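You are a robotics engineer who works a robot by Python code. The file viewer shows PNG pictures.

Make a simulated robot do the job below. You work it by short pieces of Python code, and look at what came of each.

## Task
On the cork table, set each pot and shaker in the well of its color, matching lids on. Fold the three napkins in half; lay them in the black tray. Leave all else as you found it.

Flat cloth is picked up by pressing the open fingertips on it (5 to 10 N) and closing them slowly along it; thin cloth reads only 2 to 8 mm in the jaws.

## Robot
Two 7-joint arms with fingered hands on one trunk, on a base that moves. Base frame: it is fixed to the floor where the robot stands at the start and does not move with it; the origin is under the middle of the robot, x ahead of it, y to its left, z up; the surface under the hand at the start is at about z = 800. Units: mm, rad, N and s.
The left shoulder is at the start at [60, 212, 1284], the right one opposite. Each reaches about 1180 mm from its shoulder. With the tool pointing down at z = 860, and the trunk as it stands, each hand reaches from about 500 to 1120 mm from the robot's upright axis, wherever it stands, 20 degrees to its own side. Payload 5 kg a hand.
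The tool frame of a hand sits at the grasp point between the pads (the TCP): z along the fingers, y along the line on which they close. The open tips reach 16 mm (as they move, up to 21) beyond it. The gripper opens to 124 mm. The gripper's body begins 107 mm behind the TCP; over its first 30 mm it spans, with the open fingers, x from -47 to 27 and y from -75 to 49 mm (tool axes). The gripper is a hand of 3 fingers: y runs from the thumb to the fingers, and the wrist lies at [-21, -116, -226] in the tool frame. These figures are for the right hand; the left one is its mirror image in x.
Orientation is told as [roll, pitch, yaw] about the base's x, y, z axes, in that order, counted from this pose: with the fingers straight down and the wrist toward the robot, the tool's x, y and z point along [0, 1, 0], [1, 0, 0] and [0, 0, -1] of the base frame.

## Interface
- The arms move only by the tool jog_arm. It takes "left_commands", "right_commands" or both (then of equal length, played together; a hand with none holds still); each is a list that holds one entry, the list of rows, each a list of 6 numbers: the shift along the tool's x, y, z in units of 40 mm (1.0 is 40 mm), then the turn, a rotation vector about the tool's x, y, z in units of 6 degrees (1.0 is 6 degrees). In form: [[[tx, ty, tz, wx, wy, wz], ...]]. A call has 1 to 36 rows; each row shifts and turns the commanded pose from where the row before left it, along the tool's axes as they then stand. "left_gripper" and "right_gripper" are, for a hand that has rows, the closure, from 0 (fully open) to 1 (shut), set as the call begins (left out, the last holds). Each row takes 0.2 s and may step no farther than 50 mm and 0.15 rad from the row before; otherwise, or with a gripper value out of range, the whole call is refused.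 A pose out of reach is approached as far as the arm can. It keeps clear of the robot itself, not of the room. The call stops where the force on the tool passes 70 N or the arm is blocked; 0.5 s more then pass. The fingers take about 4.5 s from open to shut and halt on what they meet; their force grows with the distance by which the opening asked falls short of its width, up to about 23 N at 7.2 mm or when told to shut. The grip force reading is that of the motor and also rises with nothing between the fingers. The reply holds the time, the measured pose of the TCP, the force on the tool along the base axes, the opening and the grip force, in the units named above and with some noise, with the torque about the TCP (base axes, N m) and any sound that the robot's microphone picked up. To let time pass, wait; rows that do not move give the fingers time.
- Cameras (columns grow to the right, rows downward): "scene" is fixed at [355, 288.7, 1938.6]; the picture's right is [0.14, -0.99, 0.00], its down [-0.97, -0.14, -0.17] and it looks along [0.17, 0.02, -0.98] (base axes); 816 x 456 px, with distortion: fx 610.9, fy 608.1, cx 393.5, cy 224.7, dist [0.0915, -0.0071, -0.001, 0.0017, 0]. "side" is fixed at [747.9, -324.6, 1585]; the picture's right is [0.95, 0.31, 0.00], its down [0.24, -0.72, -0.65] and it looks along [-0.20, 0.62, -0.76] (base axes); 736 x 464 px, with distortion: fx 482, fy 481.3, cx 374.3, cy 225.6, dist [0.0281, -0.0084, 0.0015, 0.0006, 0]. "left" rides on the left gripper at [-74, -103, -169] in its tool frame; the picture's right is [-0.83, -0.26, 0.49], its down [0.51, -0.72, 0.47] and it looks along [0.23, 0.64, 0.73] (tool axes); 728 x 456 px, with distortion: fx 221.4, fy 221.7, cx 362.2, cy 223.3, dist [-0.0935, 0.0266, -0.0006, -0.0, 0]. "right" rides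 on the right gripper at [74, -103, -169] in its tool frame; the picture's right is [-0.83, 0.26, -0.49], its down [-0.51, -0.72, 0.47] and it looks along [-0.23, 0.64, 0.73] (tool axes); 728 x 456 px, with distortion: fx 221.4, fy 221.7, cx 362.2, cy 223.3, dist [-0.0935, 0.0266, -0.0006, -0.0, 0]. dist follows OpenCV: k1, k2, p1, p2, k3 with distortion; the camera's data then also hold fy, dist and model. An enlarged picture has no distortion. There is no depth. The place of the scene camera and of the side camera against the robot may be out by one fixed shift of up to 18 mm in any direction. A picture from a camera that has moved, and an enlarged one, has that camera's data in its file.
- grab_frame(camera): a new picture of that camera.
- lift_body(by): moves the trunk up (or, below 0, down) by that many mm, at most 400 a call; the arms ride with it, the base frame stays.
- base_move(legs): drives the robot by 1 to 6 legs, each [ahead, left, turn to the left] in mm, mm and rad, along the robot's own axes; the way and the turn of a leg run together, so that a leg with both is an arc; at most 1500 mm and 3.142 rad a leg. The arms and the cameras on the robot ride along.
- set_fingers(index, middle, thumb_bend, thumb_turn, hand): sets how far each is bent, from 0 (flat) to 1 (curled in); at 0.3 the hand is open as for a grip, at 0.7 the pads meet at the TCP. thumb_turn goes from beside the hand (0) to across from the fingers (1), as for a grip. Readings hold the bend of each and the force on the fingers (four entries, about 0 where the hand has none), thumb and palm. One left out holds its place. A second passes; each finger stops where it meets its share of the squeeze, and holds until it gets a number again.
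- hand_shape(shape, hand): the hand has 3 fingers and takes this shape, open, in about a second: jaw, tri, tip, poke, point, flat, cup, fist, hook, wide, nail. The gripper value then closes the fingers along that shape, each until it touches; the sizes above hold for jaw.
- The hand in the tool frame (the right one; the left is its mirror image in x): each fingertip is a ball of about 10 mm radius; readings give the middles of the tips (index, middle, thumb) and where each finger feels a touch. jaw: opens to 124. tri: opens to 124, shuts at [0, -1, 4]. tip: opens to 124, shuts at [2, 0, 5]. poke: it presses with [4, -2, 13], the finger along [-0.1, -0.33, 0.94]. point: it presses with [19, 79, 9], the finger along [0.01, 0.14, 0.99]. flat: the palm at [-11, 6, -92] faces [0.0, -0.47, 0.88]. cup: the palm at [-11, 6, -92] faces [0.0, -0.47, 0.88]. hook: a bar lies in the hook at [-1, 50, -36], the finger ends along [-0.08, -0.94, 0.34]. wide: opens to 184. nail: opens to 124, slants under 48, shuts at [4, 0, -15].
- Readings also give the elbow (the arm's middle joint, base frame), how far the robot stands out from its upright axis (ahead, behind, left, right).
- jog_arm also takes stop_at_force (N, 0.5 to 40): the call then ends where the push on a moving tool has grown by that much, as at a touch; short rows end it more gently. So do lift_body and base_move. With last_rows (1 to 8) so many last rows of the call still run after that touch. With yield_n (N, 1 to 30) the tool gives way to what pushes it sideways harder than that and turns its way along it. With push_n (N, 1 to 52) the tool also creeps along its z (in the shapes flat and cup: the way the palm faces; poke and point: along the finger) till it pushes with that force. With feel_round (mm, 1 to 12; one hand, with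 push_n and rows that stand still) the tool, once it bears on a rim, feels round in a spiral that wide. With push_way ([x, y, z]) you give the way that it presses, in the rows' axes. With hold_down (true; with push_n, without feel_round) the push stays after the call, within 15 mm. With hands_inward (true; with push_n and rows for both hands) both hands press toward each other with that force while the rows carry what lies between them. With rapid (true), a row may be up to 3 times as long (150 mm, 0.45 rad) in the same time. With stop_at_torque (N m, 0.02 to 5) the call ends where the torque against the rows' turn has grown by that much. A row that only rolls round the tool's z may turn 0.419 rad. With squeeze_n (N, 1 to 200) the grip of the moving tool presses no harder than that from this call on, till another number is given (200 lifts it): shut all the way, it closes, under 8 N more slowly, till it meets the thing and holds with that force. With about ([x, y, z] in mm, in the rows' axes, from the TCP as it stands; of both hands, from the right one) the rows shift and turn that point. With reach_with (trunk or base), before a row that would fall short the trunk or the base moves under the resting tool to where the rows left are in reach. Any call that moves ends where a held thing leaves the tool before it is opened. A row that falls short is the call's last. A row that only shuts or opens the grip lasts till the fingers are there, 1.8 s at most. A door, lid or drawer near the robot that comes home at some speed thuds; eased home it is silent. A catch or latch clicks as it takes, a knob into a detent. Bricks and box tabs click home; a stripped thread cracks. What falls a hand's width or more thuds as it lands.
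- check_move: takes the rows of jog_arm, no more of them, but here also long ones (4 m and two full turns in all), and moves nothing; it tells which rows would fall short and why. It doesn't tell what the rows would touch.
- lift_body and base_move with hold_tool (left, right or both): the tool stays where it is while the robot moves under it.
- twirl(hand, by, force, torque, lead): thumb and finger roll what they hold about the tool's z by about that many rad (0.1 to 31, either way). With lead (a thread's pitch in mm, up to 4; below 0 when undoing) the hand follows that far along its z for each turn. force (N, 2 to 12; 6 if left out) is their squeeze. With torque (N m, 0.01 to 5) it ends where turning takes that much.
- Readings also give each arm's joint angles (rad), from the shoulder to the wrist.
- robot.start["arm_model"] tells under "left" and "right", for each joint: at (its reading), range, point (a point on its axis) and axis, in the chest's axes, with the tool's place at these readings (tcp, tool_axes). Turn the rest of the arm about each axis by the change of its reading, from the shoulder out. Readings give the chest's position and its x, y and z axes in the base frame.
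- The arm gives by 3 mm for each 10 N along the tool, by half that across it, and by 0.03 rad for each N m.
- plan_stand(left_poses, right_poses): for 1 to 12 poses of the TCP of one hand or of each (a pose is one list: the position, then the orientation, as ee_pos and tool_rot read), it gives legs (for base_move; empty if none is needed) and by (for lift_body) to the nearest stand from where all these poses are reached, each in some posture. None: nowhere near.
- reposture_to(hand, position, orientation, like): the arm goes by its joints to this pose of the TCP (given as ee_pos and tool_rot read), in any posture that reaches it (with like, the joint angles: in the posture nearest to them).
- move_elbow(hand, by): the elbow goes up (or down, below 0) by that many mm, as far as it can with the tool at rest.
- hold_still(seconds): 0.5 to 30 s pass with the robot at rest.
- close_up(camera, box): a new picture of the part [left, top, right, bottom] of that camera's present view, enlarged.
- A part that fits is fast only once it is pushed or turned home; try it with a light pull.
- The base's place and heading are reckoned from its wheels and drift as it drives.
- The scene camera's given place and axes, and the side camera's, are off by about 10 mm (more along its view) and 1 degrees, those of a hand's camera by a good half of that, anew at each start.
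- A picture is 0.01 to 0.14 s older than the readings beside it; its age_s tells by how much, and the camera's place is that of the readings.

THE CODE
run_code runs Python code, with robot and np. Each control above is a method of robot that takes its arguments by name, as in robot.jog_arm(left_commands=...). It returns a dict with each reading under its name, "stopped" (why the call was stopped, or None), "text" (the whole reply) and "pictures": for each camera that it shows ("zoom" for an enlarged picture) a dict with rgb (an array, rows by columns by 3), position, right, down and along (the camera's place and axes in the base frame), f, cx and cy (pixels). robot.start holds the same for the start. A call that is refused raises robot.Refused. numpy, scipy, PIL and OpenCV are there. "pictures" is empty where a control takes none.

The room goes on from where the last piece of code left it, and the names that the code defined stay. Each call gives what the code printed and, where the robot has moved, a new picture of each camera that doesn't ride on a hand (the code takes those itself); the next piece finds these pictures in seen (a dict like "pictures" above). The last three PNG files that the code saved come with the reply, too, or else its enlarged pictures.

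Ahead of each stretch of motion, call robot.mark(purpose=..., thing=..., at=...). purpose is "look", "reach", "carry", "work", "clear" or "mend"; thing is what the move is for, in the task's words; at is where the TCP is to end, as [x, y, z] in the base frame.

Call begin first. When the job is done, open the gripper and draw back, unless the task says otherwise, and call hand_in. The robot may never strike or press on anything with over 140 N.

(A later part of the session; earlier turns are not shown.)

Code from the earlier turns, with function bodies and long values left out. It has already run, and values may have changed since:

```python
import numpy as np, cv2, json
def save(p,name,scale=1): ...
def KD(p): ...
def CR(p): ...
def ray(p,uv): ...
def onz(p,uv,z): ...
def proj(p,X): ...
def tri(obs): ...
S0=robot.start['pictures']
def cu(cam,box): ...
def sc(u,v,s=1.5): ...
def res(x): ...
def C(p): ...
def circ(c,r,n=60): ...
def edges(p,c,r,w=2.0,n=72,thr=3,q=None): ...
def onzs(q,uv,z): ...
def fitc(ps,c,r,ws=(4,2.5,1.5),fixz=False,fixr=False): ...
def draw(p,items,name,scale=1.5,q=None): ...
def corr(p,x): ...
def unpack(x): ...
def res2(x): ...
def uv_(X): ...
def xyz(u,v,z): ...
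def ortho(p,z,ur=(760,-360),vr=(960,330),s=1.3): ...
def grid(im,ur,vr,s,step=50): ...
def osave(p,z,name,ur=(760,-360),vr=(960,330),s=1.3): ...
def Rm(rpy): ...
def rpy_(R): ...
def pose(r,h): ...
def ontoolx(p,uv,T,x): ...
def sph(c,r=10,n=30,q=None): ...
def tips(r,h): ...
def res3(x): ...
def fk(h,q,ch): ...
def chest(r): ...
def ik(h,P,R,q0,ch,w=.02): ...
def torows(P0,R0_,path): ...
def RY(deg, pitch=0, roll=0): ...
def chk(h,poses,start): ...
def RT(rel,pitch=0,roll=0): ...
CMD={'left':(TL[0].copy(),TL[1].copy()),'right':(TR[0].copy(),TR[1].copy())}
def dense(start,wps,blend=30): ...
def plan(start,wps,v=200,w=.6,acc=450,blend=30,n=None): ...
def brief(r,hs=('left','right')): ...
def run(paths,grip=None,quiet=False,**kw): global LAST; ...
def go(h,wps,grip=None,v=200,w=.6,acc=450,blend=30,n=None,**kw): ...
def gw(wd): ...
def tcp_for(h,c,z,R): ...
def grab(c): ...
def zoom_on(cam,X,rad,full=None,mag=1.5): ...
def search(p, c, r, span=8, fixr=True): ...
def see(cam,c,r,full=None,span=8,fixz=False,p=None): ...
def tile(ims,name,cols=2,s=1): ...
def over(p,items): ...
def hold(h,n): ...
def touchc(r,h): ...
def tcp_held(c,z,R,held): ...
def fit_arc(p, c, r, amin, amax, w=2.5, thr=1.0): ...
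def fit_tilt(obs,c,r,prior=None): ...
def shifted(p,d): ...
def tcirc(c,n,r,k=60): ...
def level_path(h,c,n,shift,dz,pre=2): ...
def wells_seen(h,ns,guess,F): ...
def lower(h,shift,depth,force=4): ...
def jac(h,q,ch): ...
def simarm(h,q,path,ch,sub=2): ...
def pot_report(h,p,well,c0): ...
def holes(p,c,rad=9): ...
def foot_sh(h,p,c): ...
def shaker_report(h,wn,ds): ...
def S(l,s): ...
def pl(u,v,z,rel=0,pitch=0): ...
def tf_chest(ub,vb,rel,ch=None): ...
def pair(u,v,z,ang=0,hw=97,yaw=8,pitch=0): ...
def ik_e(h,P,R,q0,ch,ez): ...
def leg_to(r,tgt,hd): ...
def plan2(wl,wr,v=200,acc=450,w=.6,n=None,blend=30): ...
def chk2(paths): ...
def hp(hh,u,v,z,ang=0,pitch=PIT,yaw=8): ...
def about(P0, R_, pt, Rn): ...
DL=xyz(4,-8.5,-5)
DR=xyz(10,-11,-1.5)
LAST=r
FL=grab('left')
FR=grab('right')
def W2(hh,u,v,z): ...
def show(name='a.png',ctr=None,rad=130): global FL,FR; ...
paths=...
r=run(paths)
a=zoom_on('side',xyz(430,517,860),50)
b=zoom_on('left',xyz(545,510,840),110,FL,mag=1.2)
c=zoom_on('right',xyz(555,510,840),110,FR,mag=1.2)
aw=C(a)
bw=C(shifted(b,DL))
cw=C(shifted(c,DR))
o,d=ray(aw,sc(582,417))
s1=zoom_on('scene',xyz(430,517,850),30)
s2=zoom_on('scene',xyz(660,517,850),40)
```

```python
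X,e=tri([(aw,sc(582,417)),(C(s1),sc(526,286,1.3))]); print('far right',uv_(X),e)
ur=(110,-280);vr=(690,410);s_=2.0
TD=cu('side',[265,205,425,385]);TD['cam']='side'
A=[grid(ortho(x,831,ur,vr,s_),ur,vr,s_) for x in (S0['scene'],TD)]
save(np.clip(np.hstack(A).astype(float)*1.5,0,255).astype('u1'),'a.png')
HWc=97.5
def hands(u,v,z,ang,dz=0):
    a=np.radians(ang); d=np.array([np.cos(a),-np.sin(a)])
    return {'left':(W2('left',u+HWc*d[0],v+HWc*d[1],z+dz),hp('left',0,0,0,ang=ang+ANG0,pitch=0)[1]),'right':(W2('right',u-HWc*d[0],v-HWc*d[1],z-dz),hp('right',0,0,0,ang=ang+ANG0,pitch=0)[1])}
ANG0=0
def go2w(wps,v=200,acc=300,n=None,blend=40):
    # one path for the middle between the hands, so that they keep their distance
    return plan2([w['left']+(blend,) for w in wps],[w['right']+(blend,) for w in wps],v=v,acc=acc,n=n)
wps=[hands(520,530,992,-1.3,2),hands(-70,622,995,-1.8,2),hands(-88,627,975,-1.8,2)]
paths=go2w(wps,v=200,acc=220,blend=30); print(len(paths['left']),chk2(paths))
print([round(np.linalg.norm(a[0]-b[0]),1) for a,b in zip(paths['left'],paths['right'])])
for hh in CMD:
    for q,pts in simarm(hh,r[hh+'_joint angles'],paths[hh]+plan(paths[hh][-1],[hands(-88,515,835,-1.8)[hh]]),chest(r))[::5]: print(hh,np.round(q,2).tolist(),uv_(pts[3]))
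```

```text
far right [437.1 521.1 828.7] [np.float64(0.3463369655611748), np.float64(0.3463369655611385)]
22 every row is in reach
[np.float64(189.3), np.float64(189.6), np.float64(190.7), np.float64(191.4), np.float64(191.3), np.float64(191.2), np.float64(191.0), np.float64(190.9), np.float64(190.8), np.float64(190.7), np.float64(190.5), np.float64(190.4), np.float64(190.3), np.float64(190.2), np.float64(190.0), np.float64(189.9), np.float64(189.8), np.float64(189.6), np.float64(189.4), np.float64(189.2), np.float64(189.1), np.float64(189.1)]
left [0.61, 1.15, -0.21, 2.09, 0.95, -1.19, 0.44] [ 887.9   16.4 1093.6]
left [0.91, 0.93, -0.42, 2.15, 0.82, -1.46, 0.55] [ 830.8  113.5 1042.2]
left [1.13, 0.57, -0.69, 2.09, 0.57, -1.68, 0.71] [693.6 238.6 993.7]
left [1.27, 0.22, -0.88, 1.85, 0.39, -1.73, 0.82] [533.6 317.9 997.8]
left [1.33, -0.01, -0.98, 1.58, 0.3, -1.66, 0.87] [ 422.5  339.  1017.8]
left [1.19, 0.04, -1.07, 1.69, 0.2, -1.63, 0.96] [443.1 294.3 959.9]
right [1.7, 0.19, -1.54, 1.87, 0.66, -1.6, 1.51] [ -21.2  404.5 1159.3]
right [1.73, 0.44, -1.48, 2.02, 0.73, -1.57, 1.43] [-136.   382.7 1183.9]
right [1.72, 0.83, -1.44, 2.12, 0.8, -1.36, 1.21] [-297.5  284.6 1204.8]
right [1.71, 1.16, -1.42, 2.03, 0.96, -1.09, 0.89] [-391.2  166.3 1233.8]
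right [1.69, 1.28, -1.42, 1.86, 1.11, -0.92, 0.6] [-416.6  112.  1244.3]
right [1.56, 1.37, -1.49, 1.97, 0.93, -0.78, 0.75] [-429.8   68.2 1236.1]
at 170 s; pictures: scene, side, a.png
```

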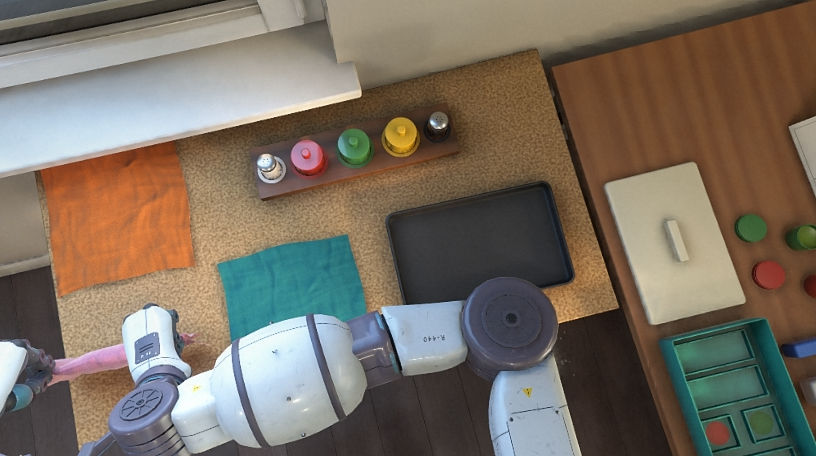

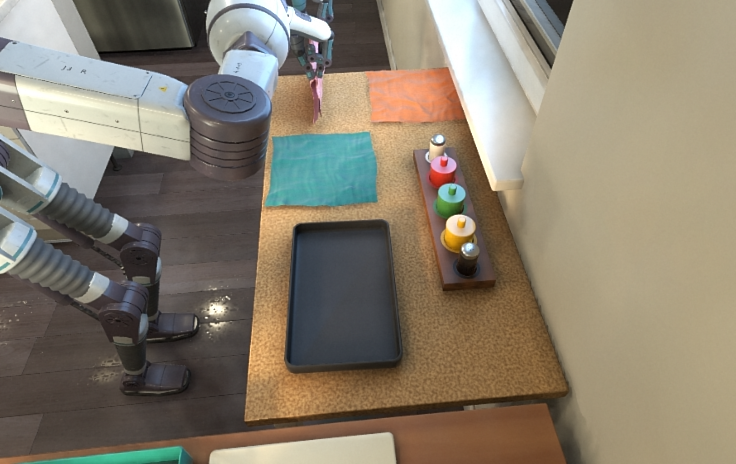

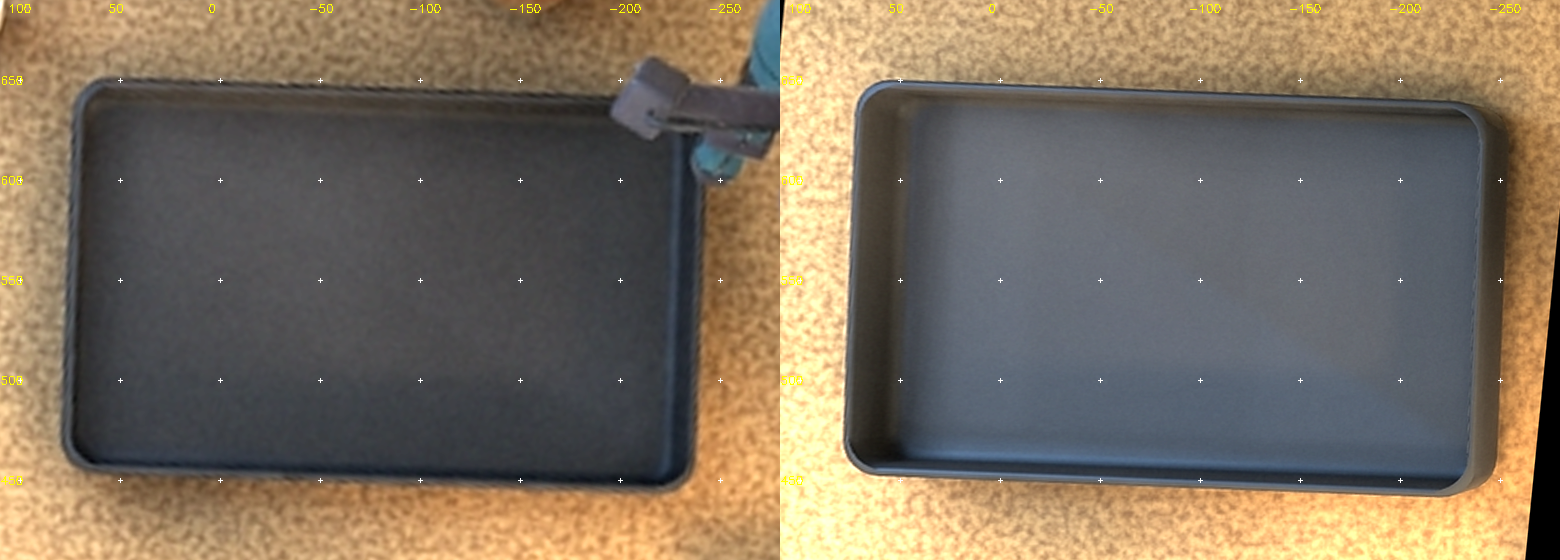

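```python
wps=[hands(520,530,992,-1.3,2),hands(-72,618,995,-2.1,2),hands(-88,622,972,-2.1,2)]
paths=go2w(wps,v=190,acc=200,blend=30)
robot.mark(purpose='carry',thing='pink napkin',at=[float(a) for a in hands(-88,515,835,-2.1)['right'][0]])
r=run(paths)
show()
ur=(110,-280);vr=(690,410);s_=2.0
A=[grid(ortho(shifted(x,D_),831,ur,vr,s_),ur,vr,s_) for x,D_ in ((FL,DL),(FR,DR))]
save(np.clip(np.hstack(A).astype(float)*1.3,0,255).astype('u1'),'b.png')
```

```text
t 174.9 stopped: None []
  left uvz [ 13.3 616.9 968. ] err [-0.1 -0.2 -1. ] [0.005, -0.001, 0.003] F [0.0, -0.6, 0.2] w 0.0 gf 20.2 [0.0, 0.0, 0.1, 0.1, 0.0, 0.0] elbow [ 441.1  354.7 1041.1] q [1.398, 0.033, -1.077, 1.583, 0.382, -1.63, 0.958]
  right uvz [-175.9  606.8  969.7] err [-0.4 -0.7  1.2] [-0.001, -0.003, 0.003] F [-0.5, -0.2, -0.1] w 0.0 gf 11.8 [0.0, 0.0, 0.0, 0.0, 0.1, 0.1] elbow [-418.3  106.2 1245. ] q [1.686, 1.295, -1.429, 1.866, 1.103, -0.908, 0.611]
at 176 s; pictures: scene, side, a.png, b.png
```

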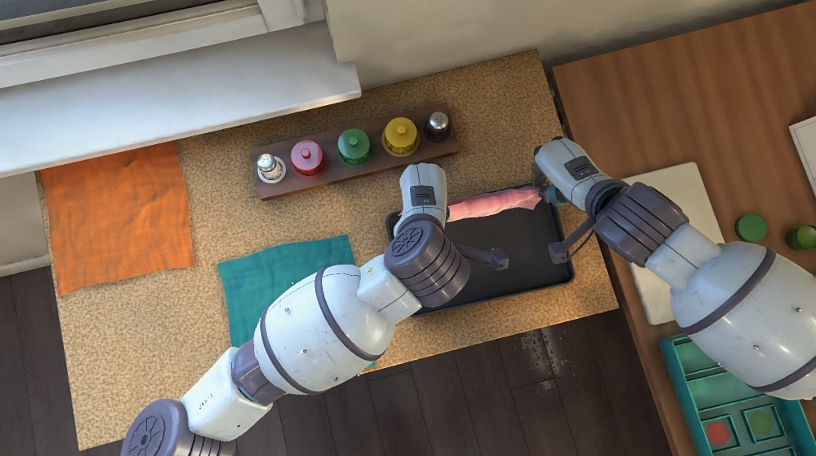

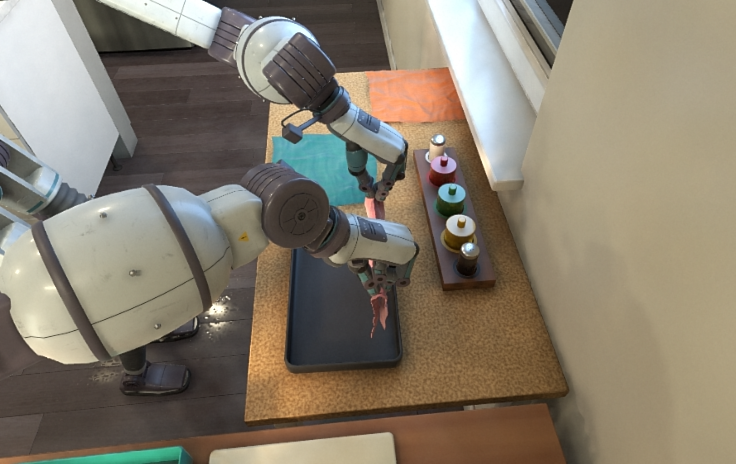

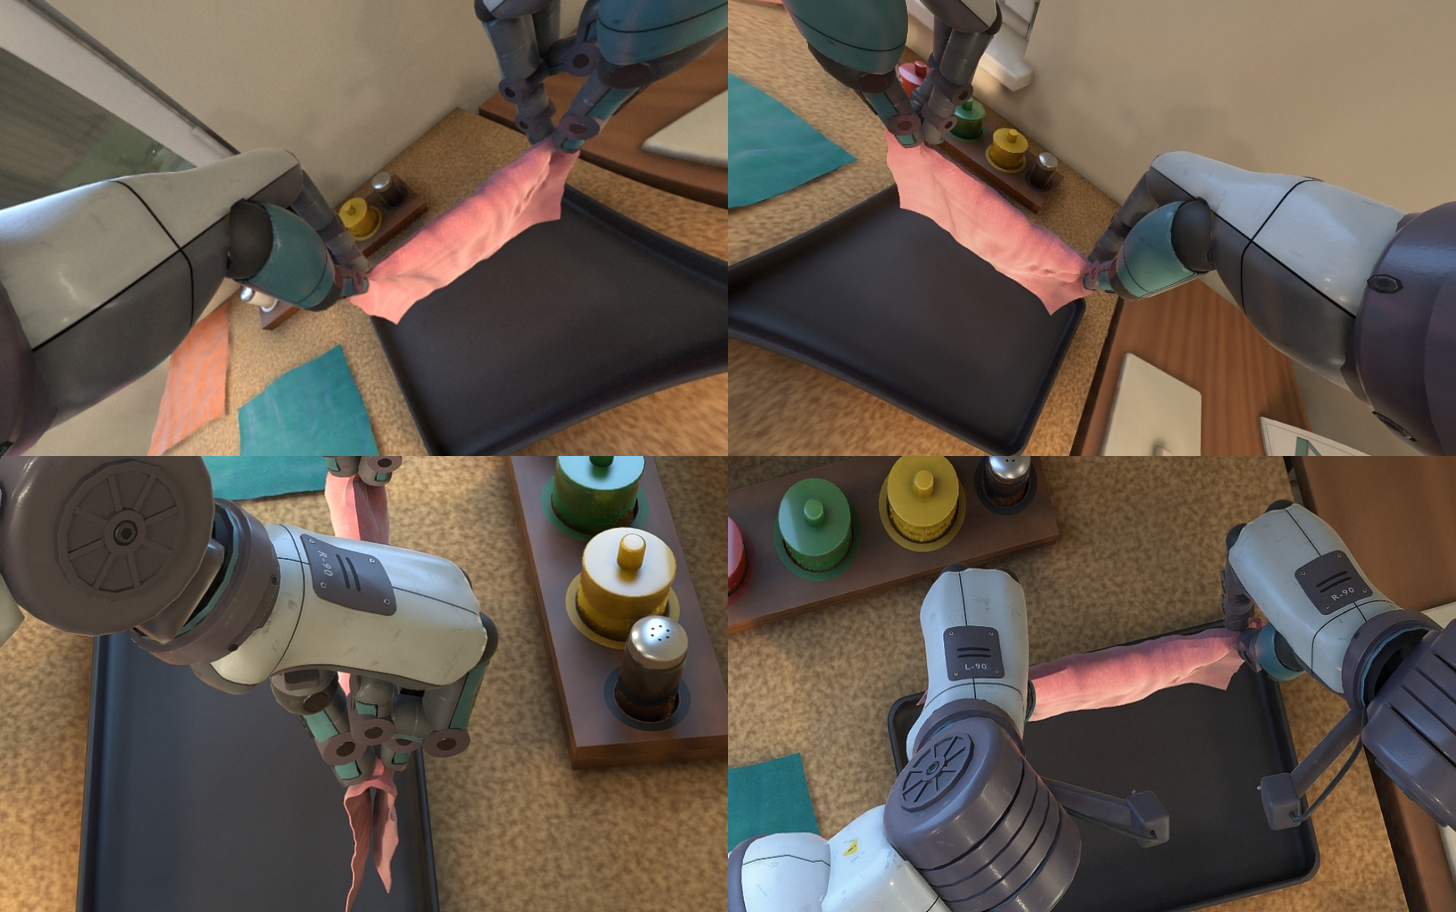

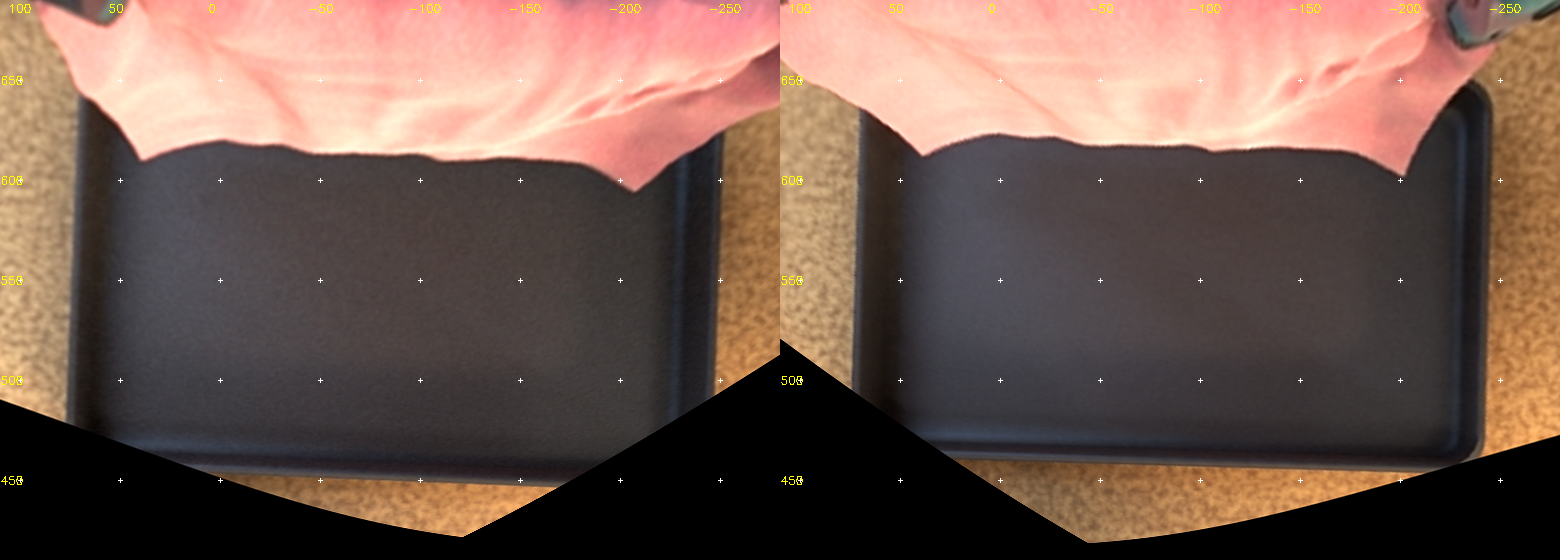

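```python
DLp,DRp=DL.copy(),DR.copy()
DL=xyz(-.3,-4.5,2); DR=xyz(6.5,-2,-1.5); DLt,DRt=DL.copy(),DR.copy()
wps=[hands(-88,628,957,-2.1,3),hands(-88,623,944,-2.1,3),hands(-88,601,910,-2.1,3)]
r=run(go2w(wps,v=50,acc=120,blend=8))
def lay_show(name='a.png'):
    global FL,FR
    FL=grab('left');FR=grab('right'); c_=xyz(-85,575,830)
    tile([zoom_on('left',c_+DL,125,FL,mag=1.15)['rgb'],zoom_on('right',c_+DR,125,FR,mag=1.15)['rgb'],zoom_on('side',xyz(-190,565,835),62)['rgb'],zoom_on('scene',xyz(-85,565,815),110,mag=1.1)['rgb']],name)
lay_show()
```

```text
t 178.2 stopped: None []
  left uvz [  9.  599.4 914.9] err [-0.5 -0.4 -0.1] [0.003, -0.003, 0.002] F [0.3, -0.1, 0.0] w 0.0 gf 19.7 [0.0, 0.0, 0.0, 0.0, 0.0, 0.1] elbow [ 444.2  334.6 1011.1] q [1.325, 0.042, -1.115, 1.592, 0.321, -1.581, 0.984]
  right uvz [-178.7  594.3  906.7] err [-1.1 -0.2  1.2] [0.0, -0.004, 0.003] F [-0.5, 0.4, -0.3] w 0.0 gf 12.0 [0.0, 0.0, 0.1, 0.1, 0.0, 0.0] elbow [-418.3  100.9 1227.9] q [1.587, 1.295, -1.449, 1.859, 1.007, -0.812, 0.667]
at 178 s; pictures: scene, side, a.png
```

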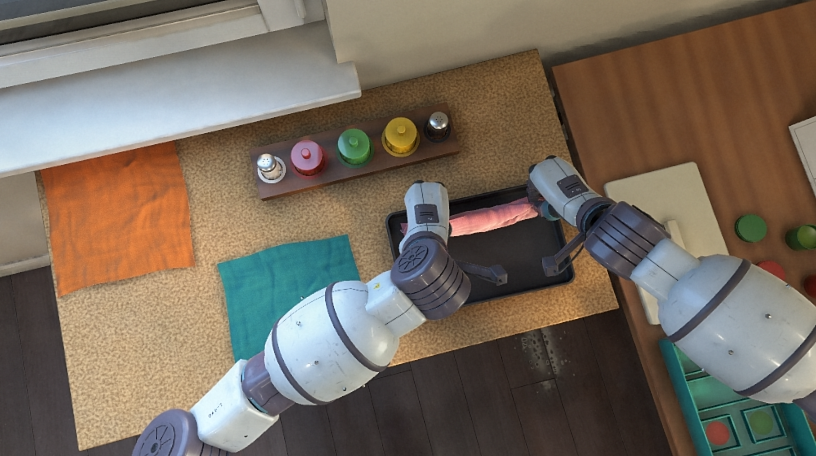

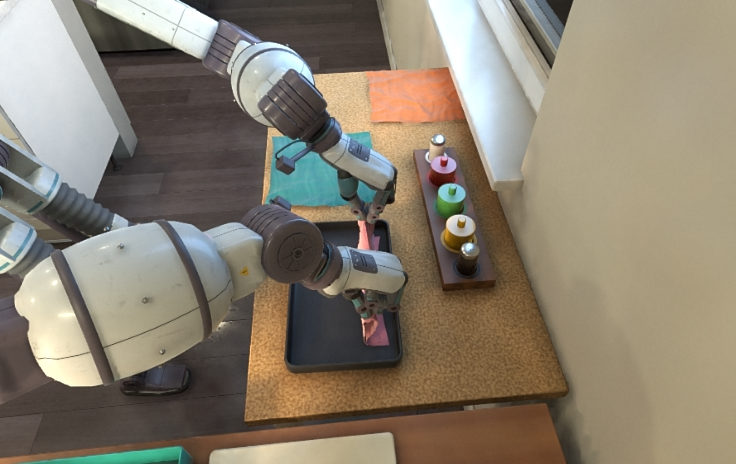

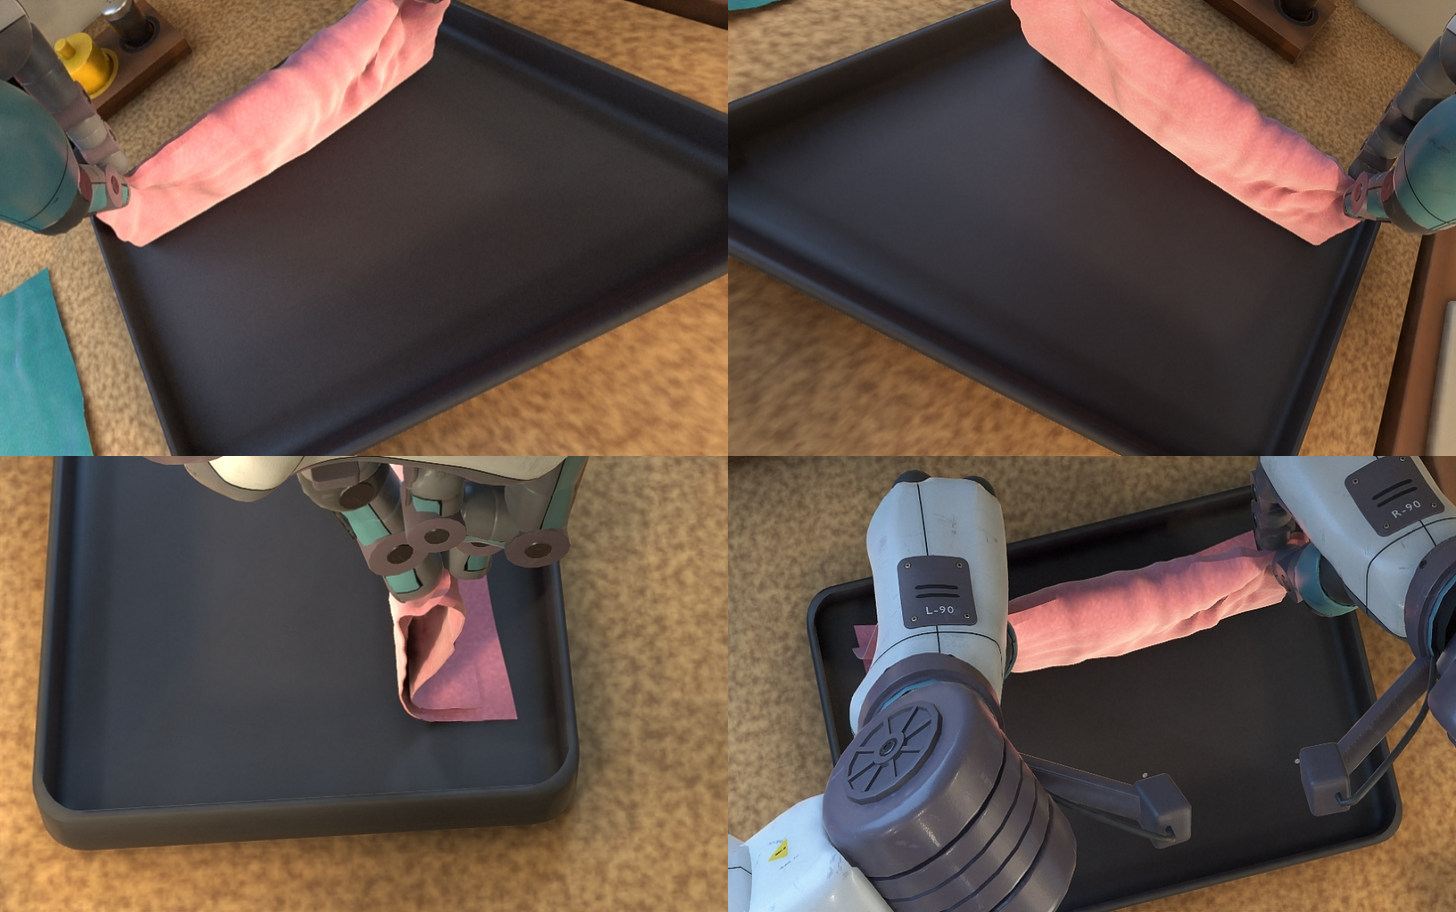

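```python
a=zoom_on('side',xyz(-200,600,815),30); b=zoom_on('side',xyz(20,610,815),30); c=zoom_on('scene',xyz(30,610,815),30)
save(a,'a.png',1.4);save(b,'b.png',1.4);save(c,'c.png',1.3)
```

```text
at 178 s; pictures: a.png, b.png, c.png
```

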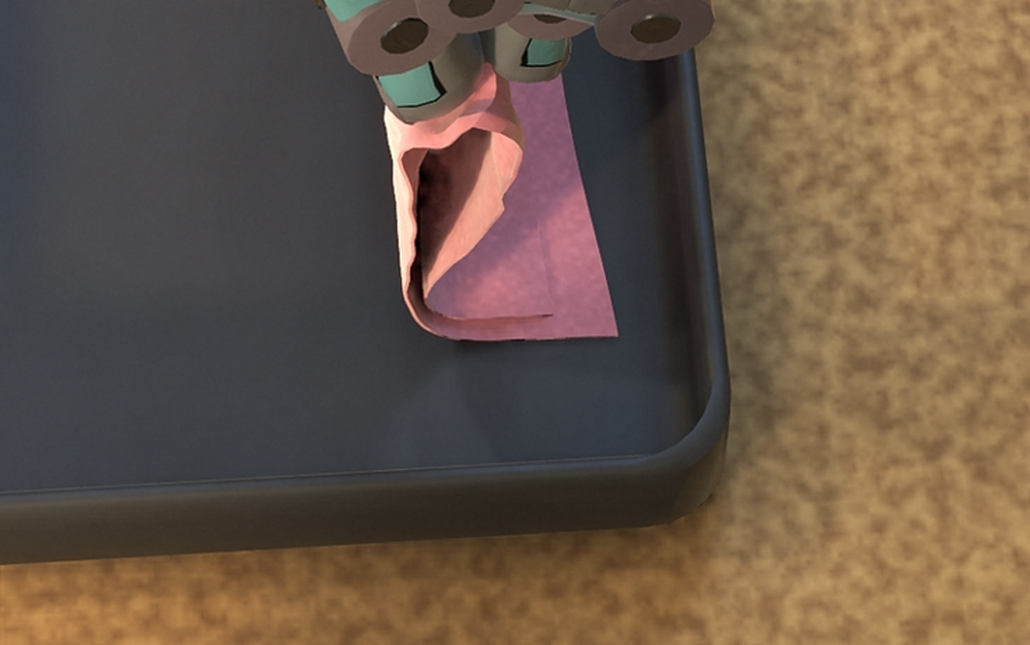

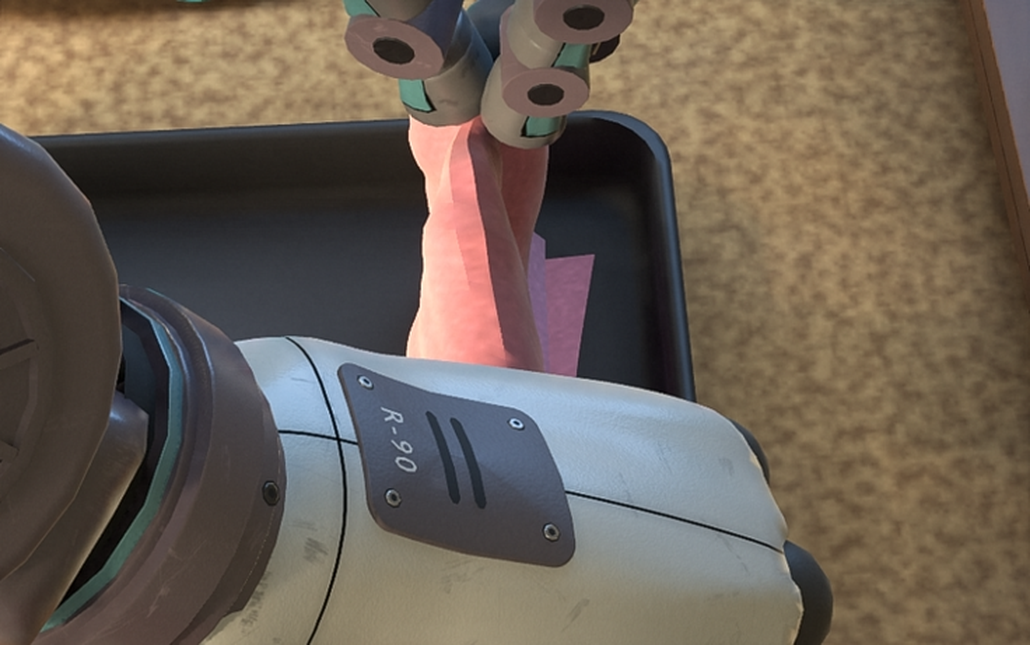

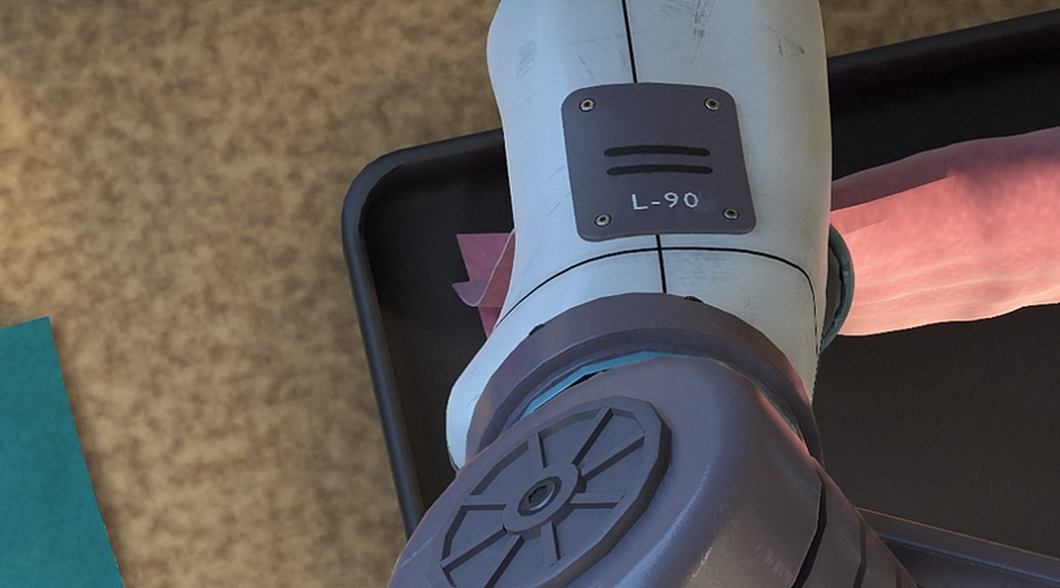

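```python
print('right corners',uv_(onz(C(a),sc(552,315,1.4),812)),uv_(onz(C(a),sc(618,336,1.4),807)),'left',uv_(onz(C(b),sc(594,255,1.4),807)),uv_(onz(C(b),sc(546,240,1.4),813)), uv_(tri([(C(b),sc(594,255,1.4)),(C(c),sc(456,234,1.3))])[0]))
wps=[hands(-88,597,897,-2.1,0),hands(-88,560,862,-2.1,0),hands(-88,521,834,-2.1,0)]
r=run(go2w(wps,v=55,acc=120,blend=15))
lay_show()
```

```text
right corners [-197.8  607.4  812. ] [-201.4  620.9  807. ] left [ 45.3 630.8 807. ] [ 46.4 618.9 813. ] [ 44.7 630.9 807.8]
t 181.2 stopped: None []
  left uvz [  9.3 519.9 835.8] err [-0.3  0.1 -0.2] [0.002, -0.001, 0.002] F [0.5, 0.0, 0.2] w 0.0 gf 20.2 [0.1, 0.0, 0.1, 0.0, 0.1, 0.0] elbow [466.3 293.8 959. ] q [1.196, 0.089, -1.22, 1.714, 0.215, -1.583, 1.093]
  right uvz [-178.9  514.6  833.9] err [-0.8 -0.3  1.4] [0.0, -0.004, 0.001] F [-0.5, 0.0, 0.0] w 0.0 gf 11.8 [0.0, 0.0, 0.0, 0.1, 0.1, 0.0] elbow [-431.6   55.7 1228. ] q [1.477, 1.388, -1.534, 1.983, 0.78, -0.693, 0.862]
at 181 s; pictures: scene, side, a.png
```

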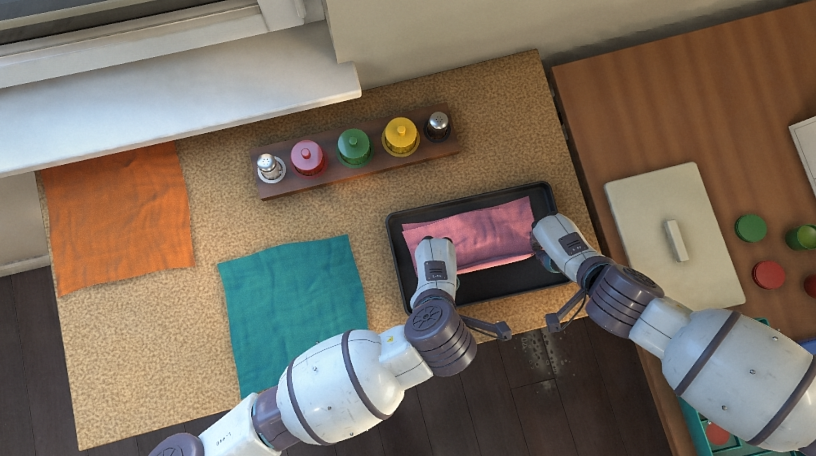

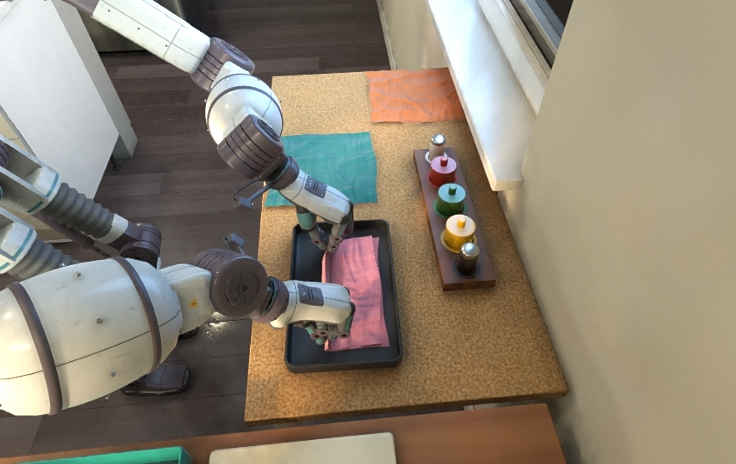

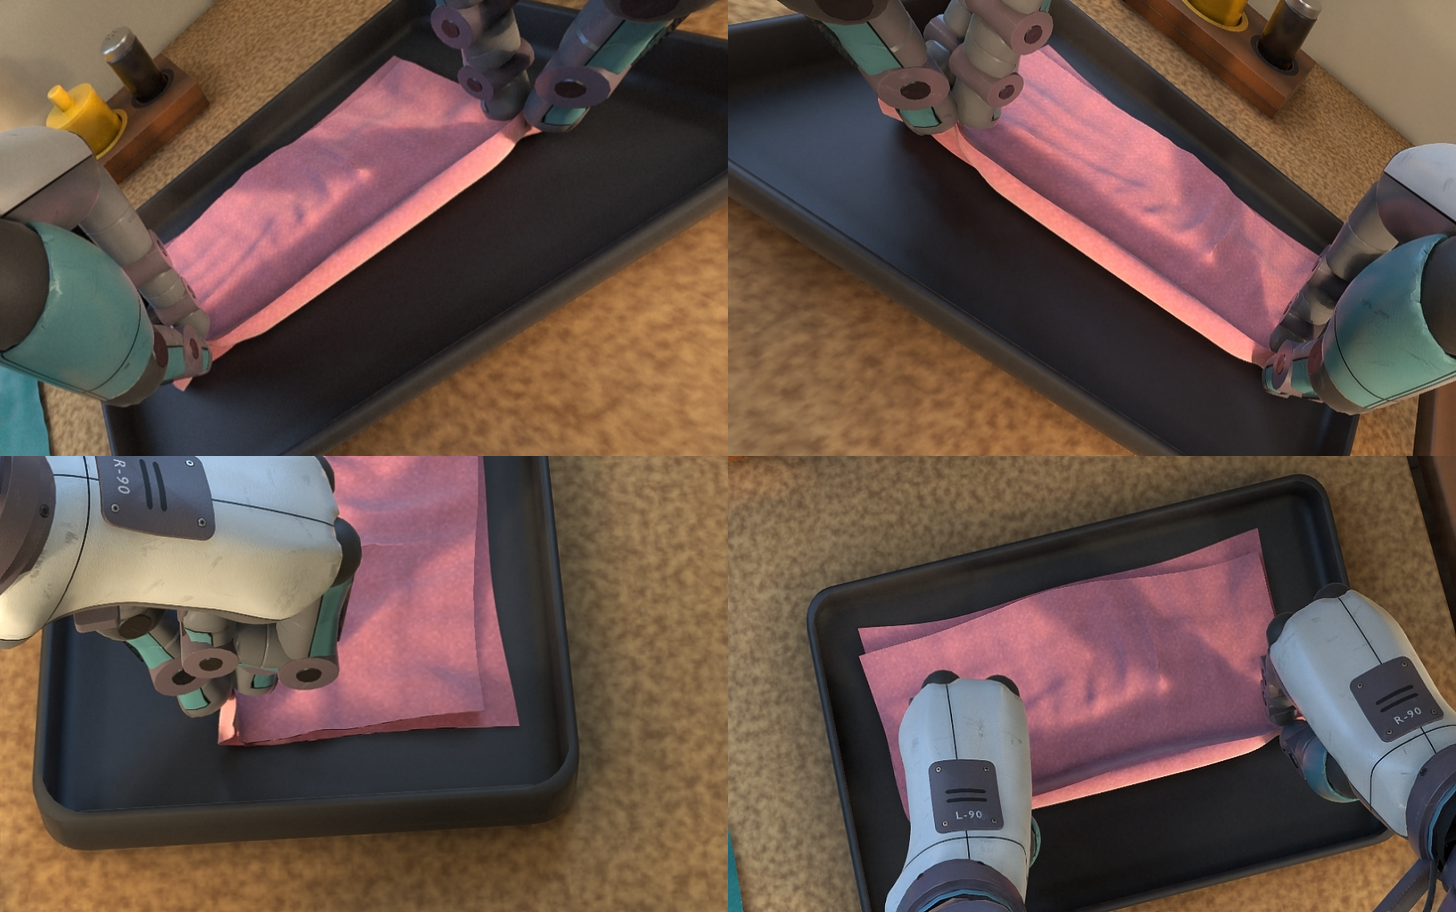

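```python
S0=grab('scene'); D0=grab('side')
save(S0,'s.png',1.5); 
osave(S0,804,'o.png',ur=(760,-360),vr=(960,330),s=1.3)
lay_show('a.png')
print(ANG0,HWc,DL,DR)
```

```text
0 97.5 [-4. -2.  2.] [-4.4  5.2 -1.5]
at 181 s; pictures: s.png, o.png, a.png
```

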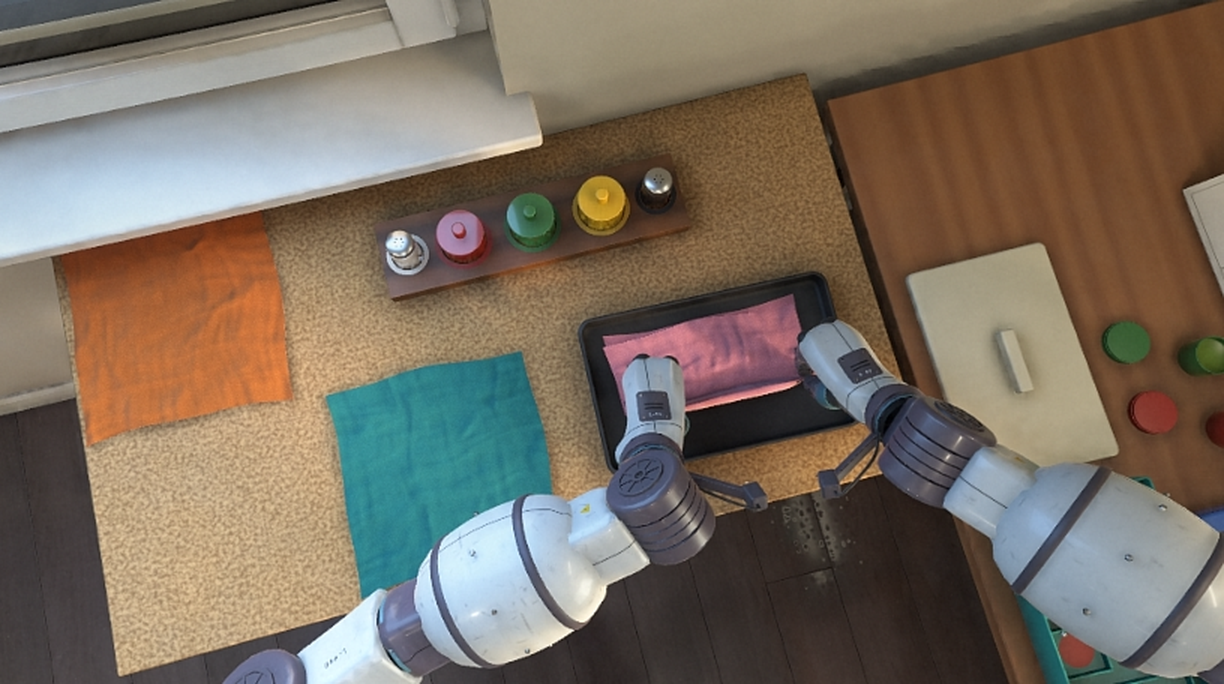

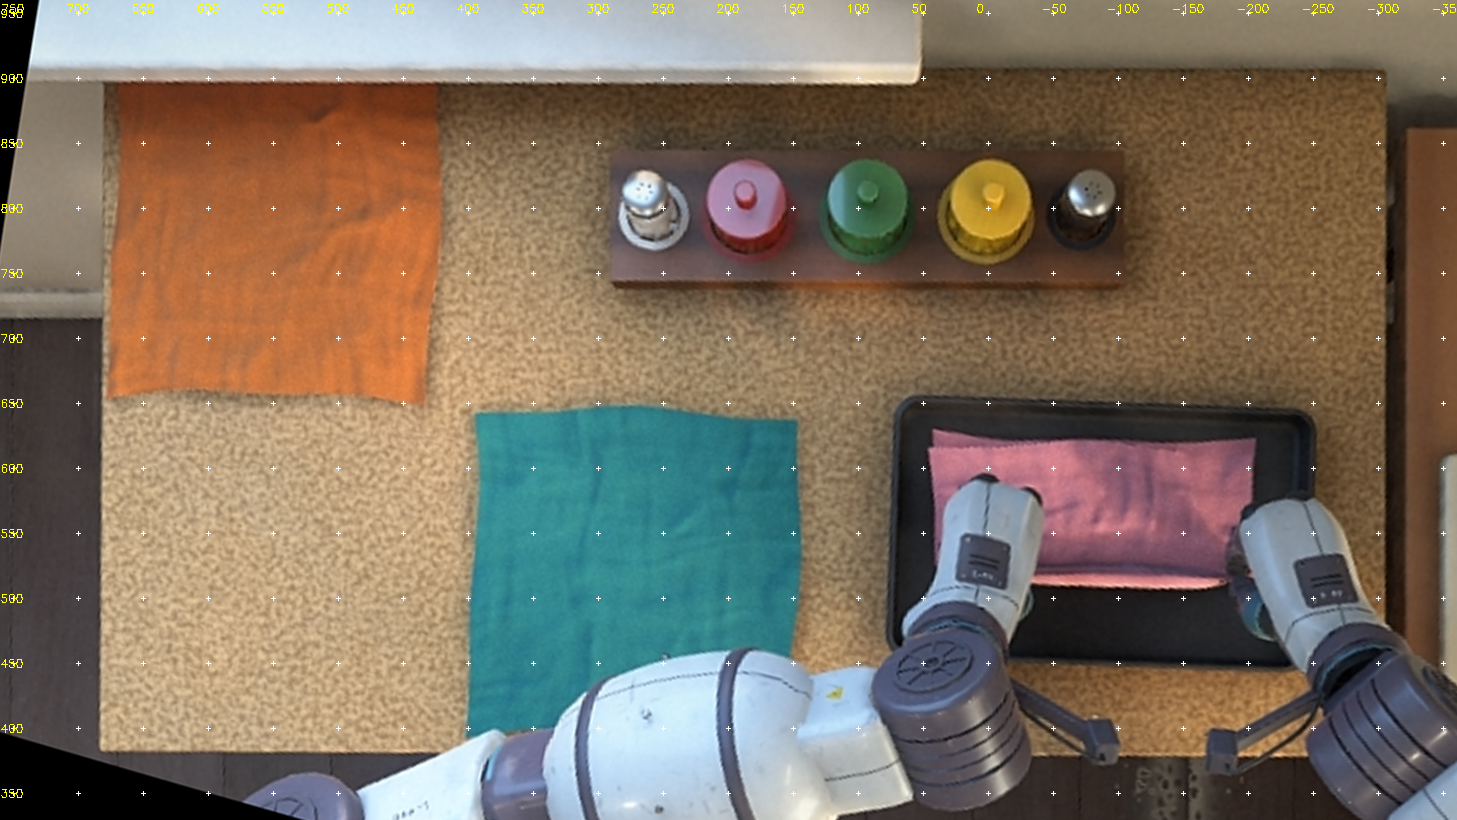

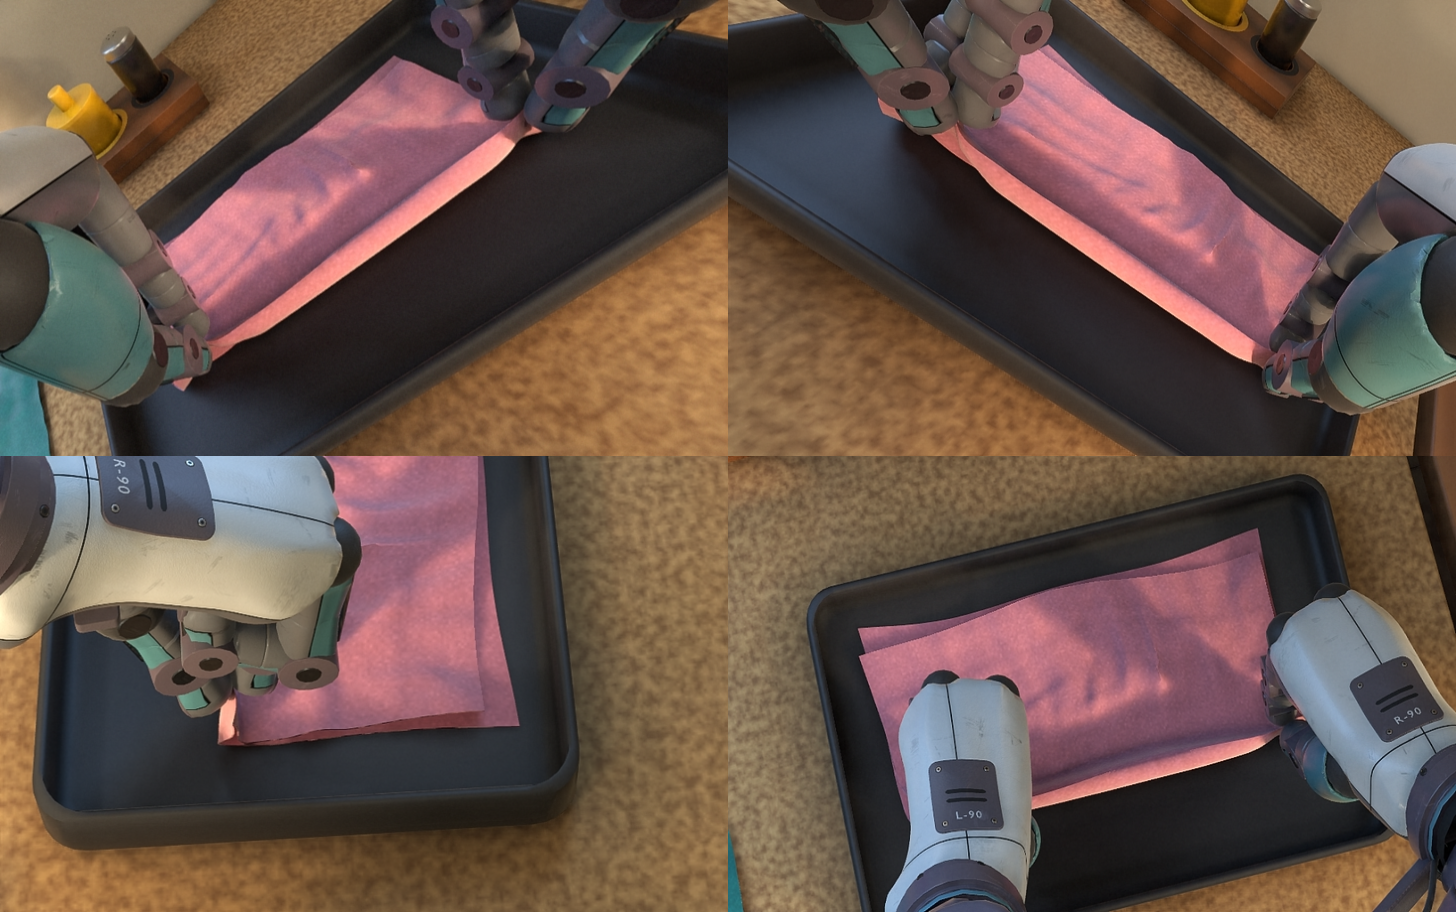

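```python
PL=CMD['left'][0]+[0,0,50]; PR=CMD['right'][0]+[0,0,50]
robot.mark(purpose='clear',thing='pink napkin',at=PL.tolist())
pp=plan2([(PL,CMD['left'][1])],[(PR,CMD['right'][1])],v=90,acc=200)
paths={h:hold(h,5)+pp[h] for h in pp}
print(len(paths['left']),chk2(paths))
r=run(paths,grip=gw(28))
lay_show('a.png')
```

```text
11 every row is in reach
t 184.6 stopped: None []
  left uvz [  8.8 519.2 884.9] err [-0.7 -0.6 -1.1] [0.002, -0.001, 0.002] F [0.4, -0.2, -0.1] w 26.2 gf 0.0 [0.0, 0.1, 0.0, 0.1, 0.0, 0.0] elbow [459.9 308.5 976. ] q [1.239, 0.077, -1.185, 1.761, 0.257, -1.662, 1.08]
  right uvz [-178.9  514.5  883.2] err [-0.9 -0.4  0.7] [-0.001, -0.003, 0.001] F [-0.4, -0.1, 0.0] w 27.7 gf 0.0 [0.0, 0.0, 0.0, 0.0, 0.0, 0.0] elbow [-436.2   43.2 1242.9] q [1.522, 1.424, -1.489, 2.032, 0.878, -0.759, 0.796]
at 185 s; pictures: scene, side, a.png
```

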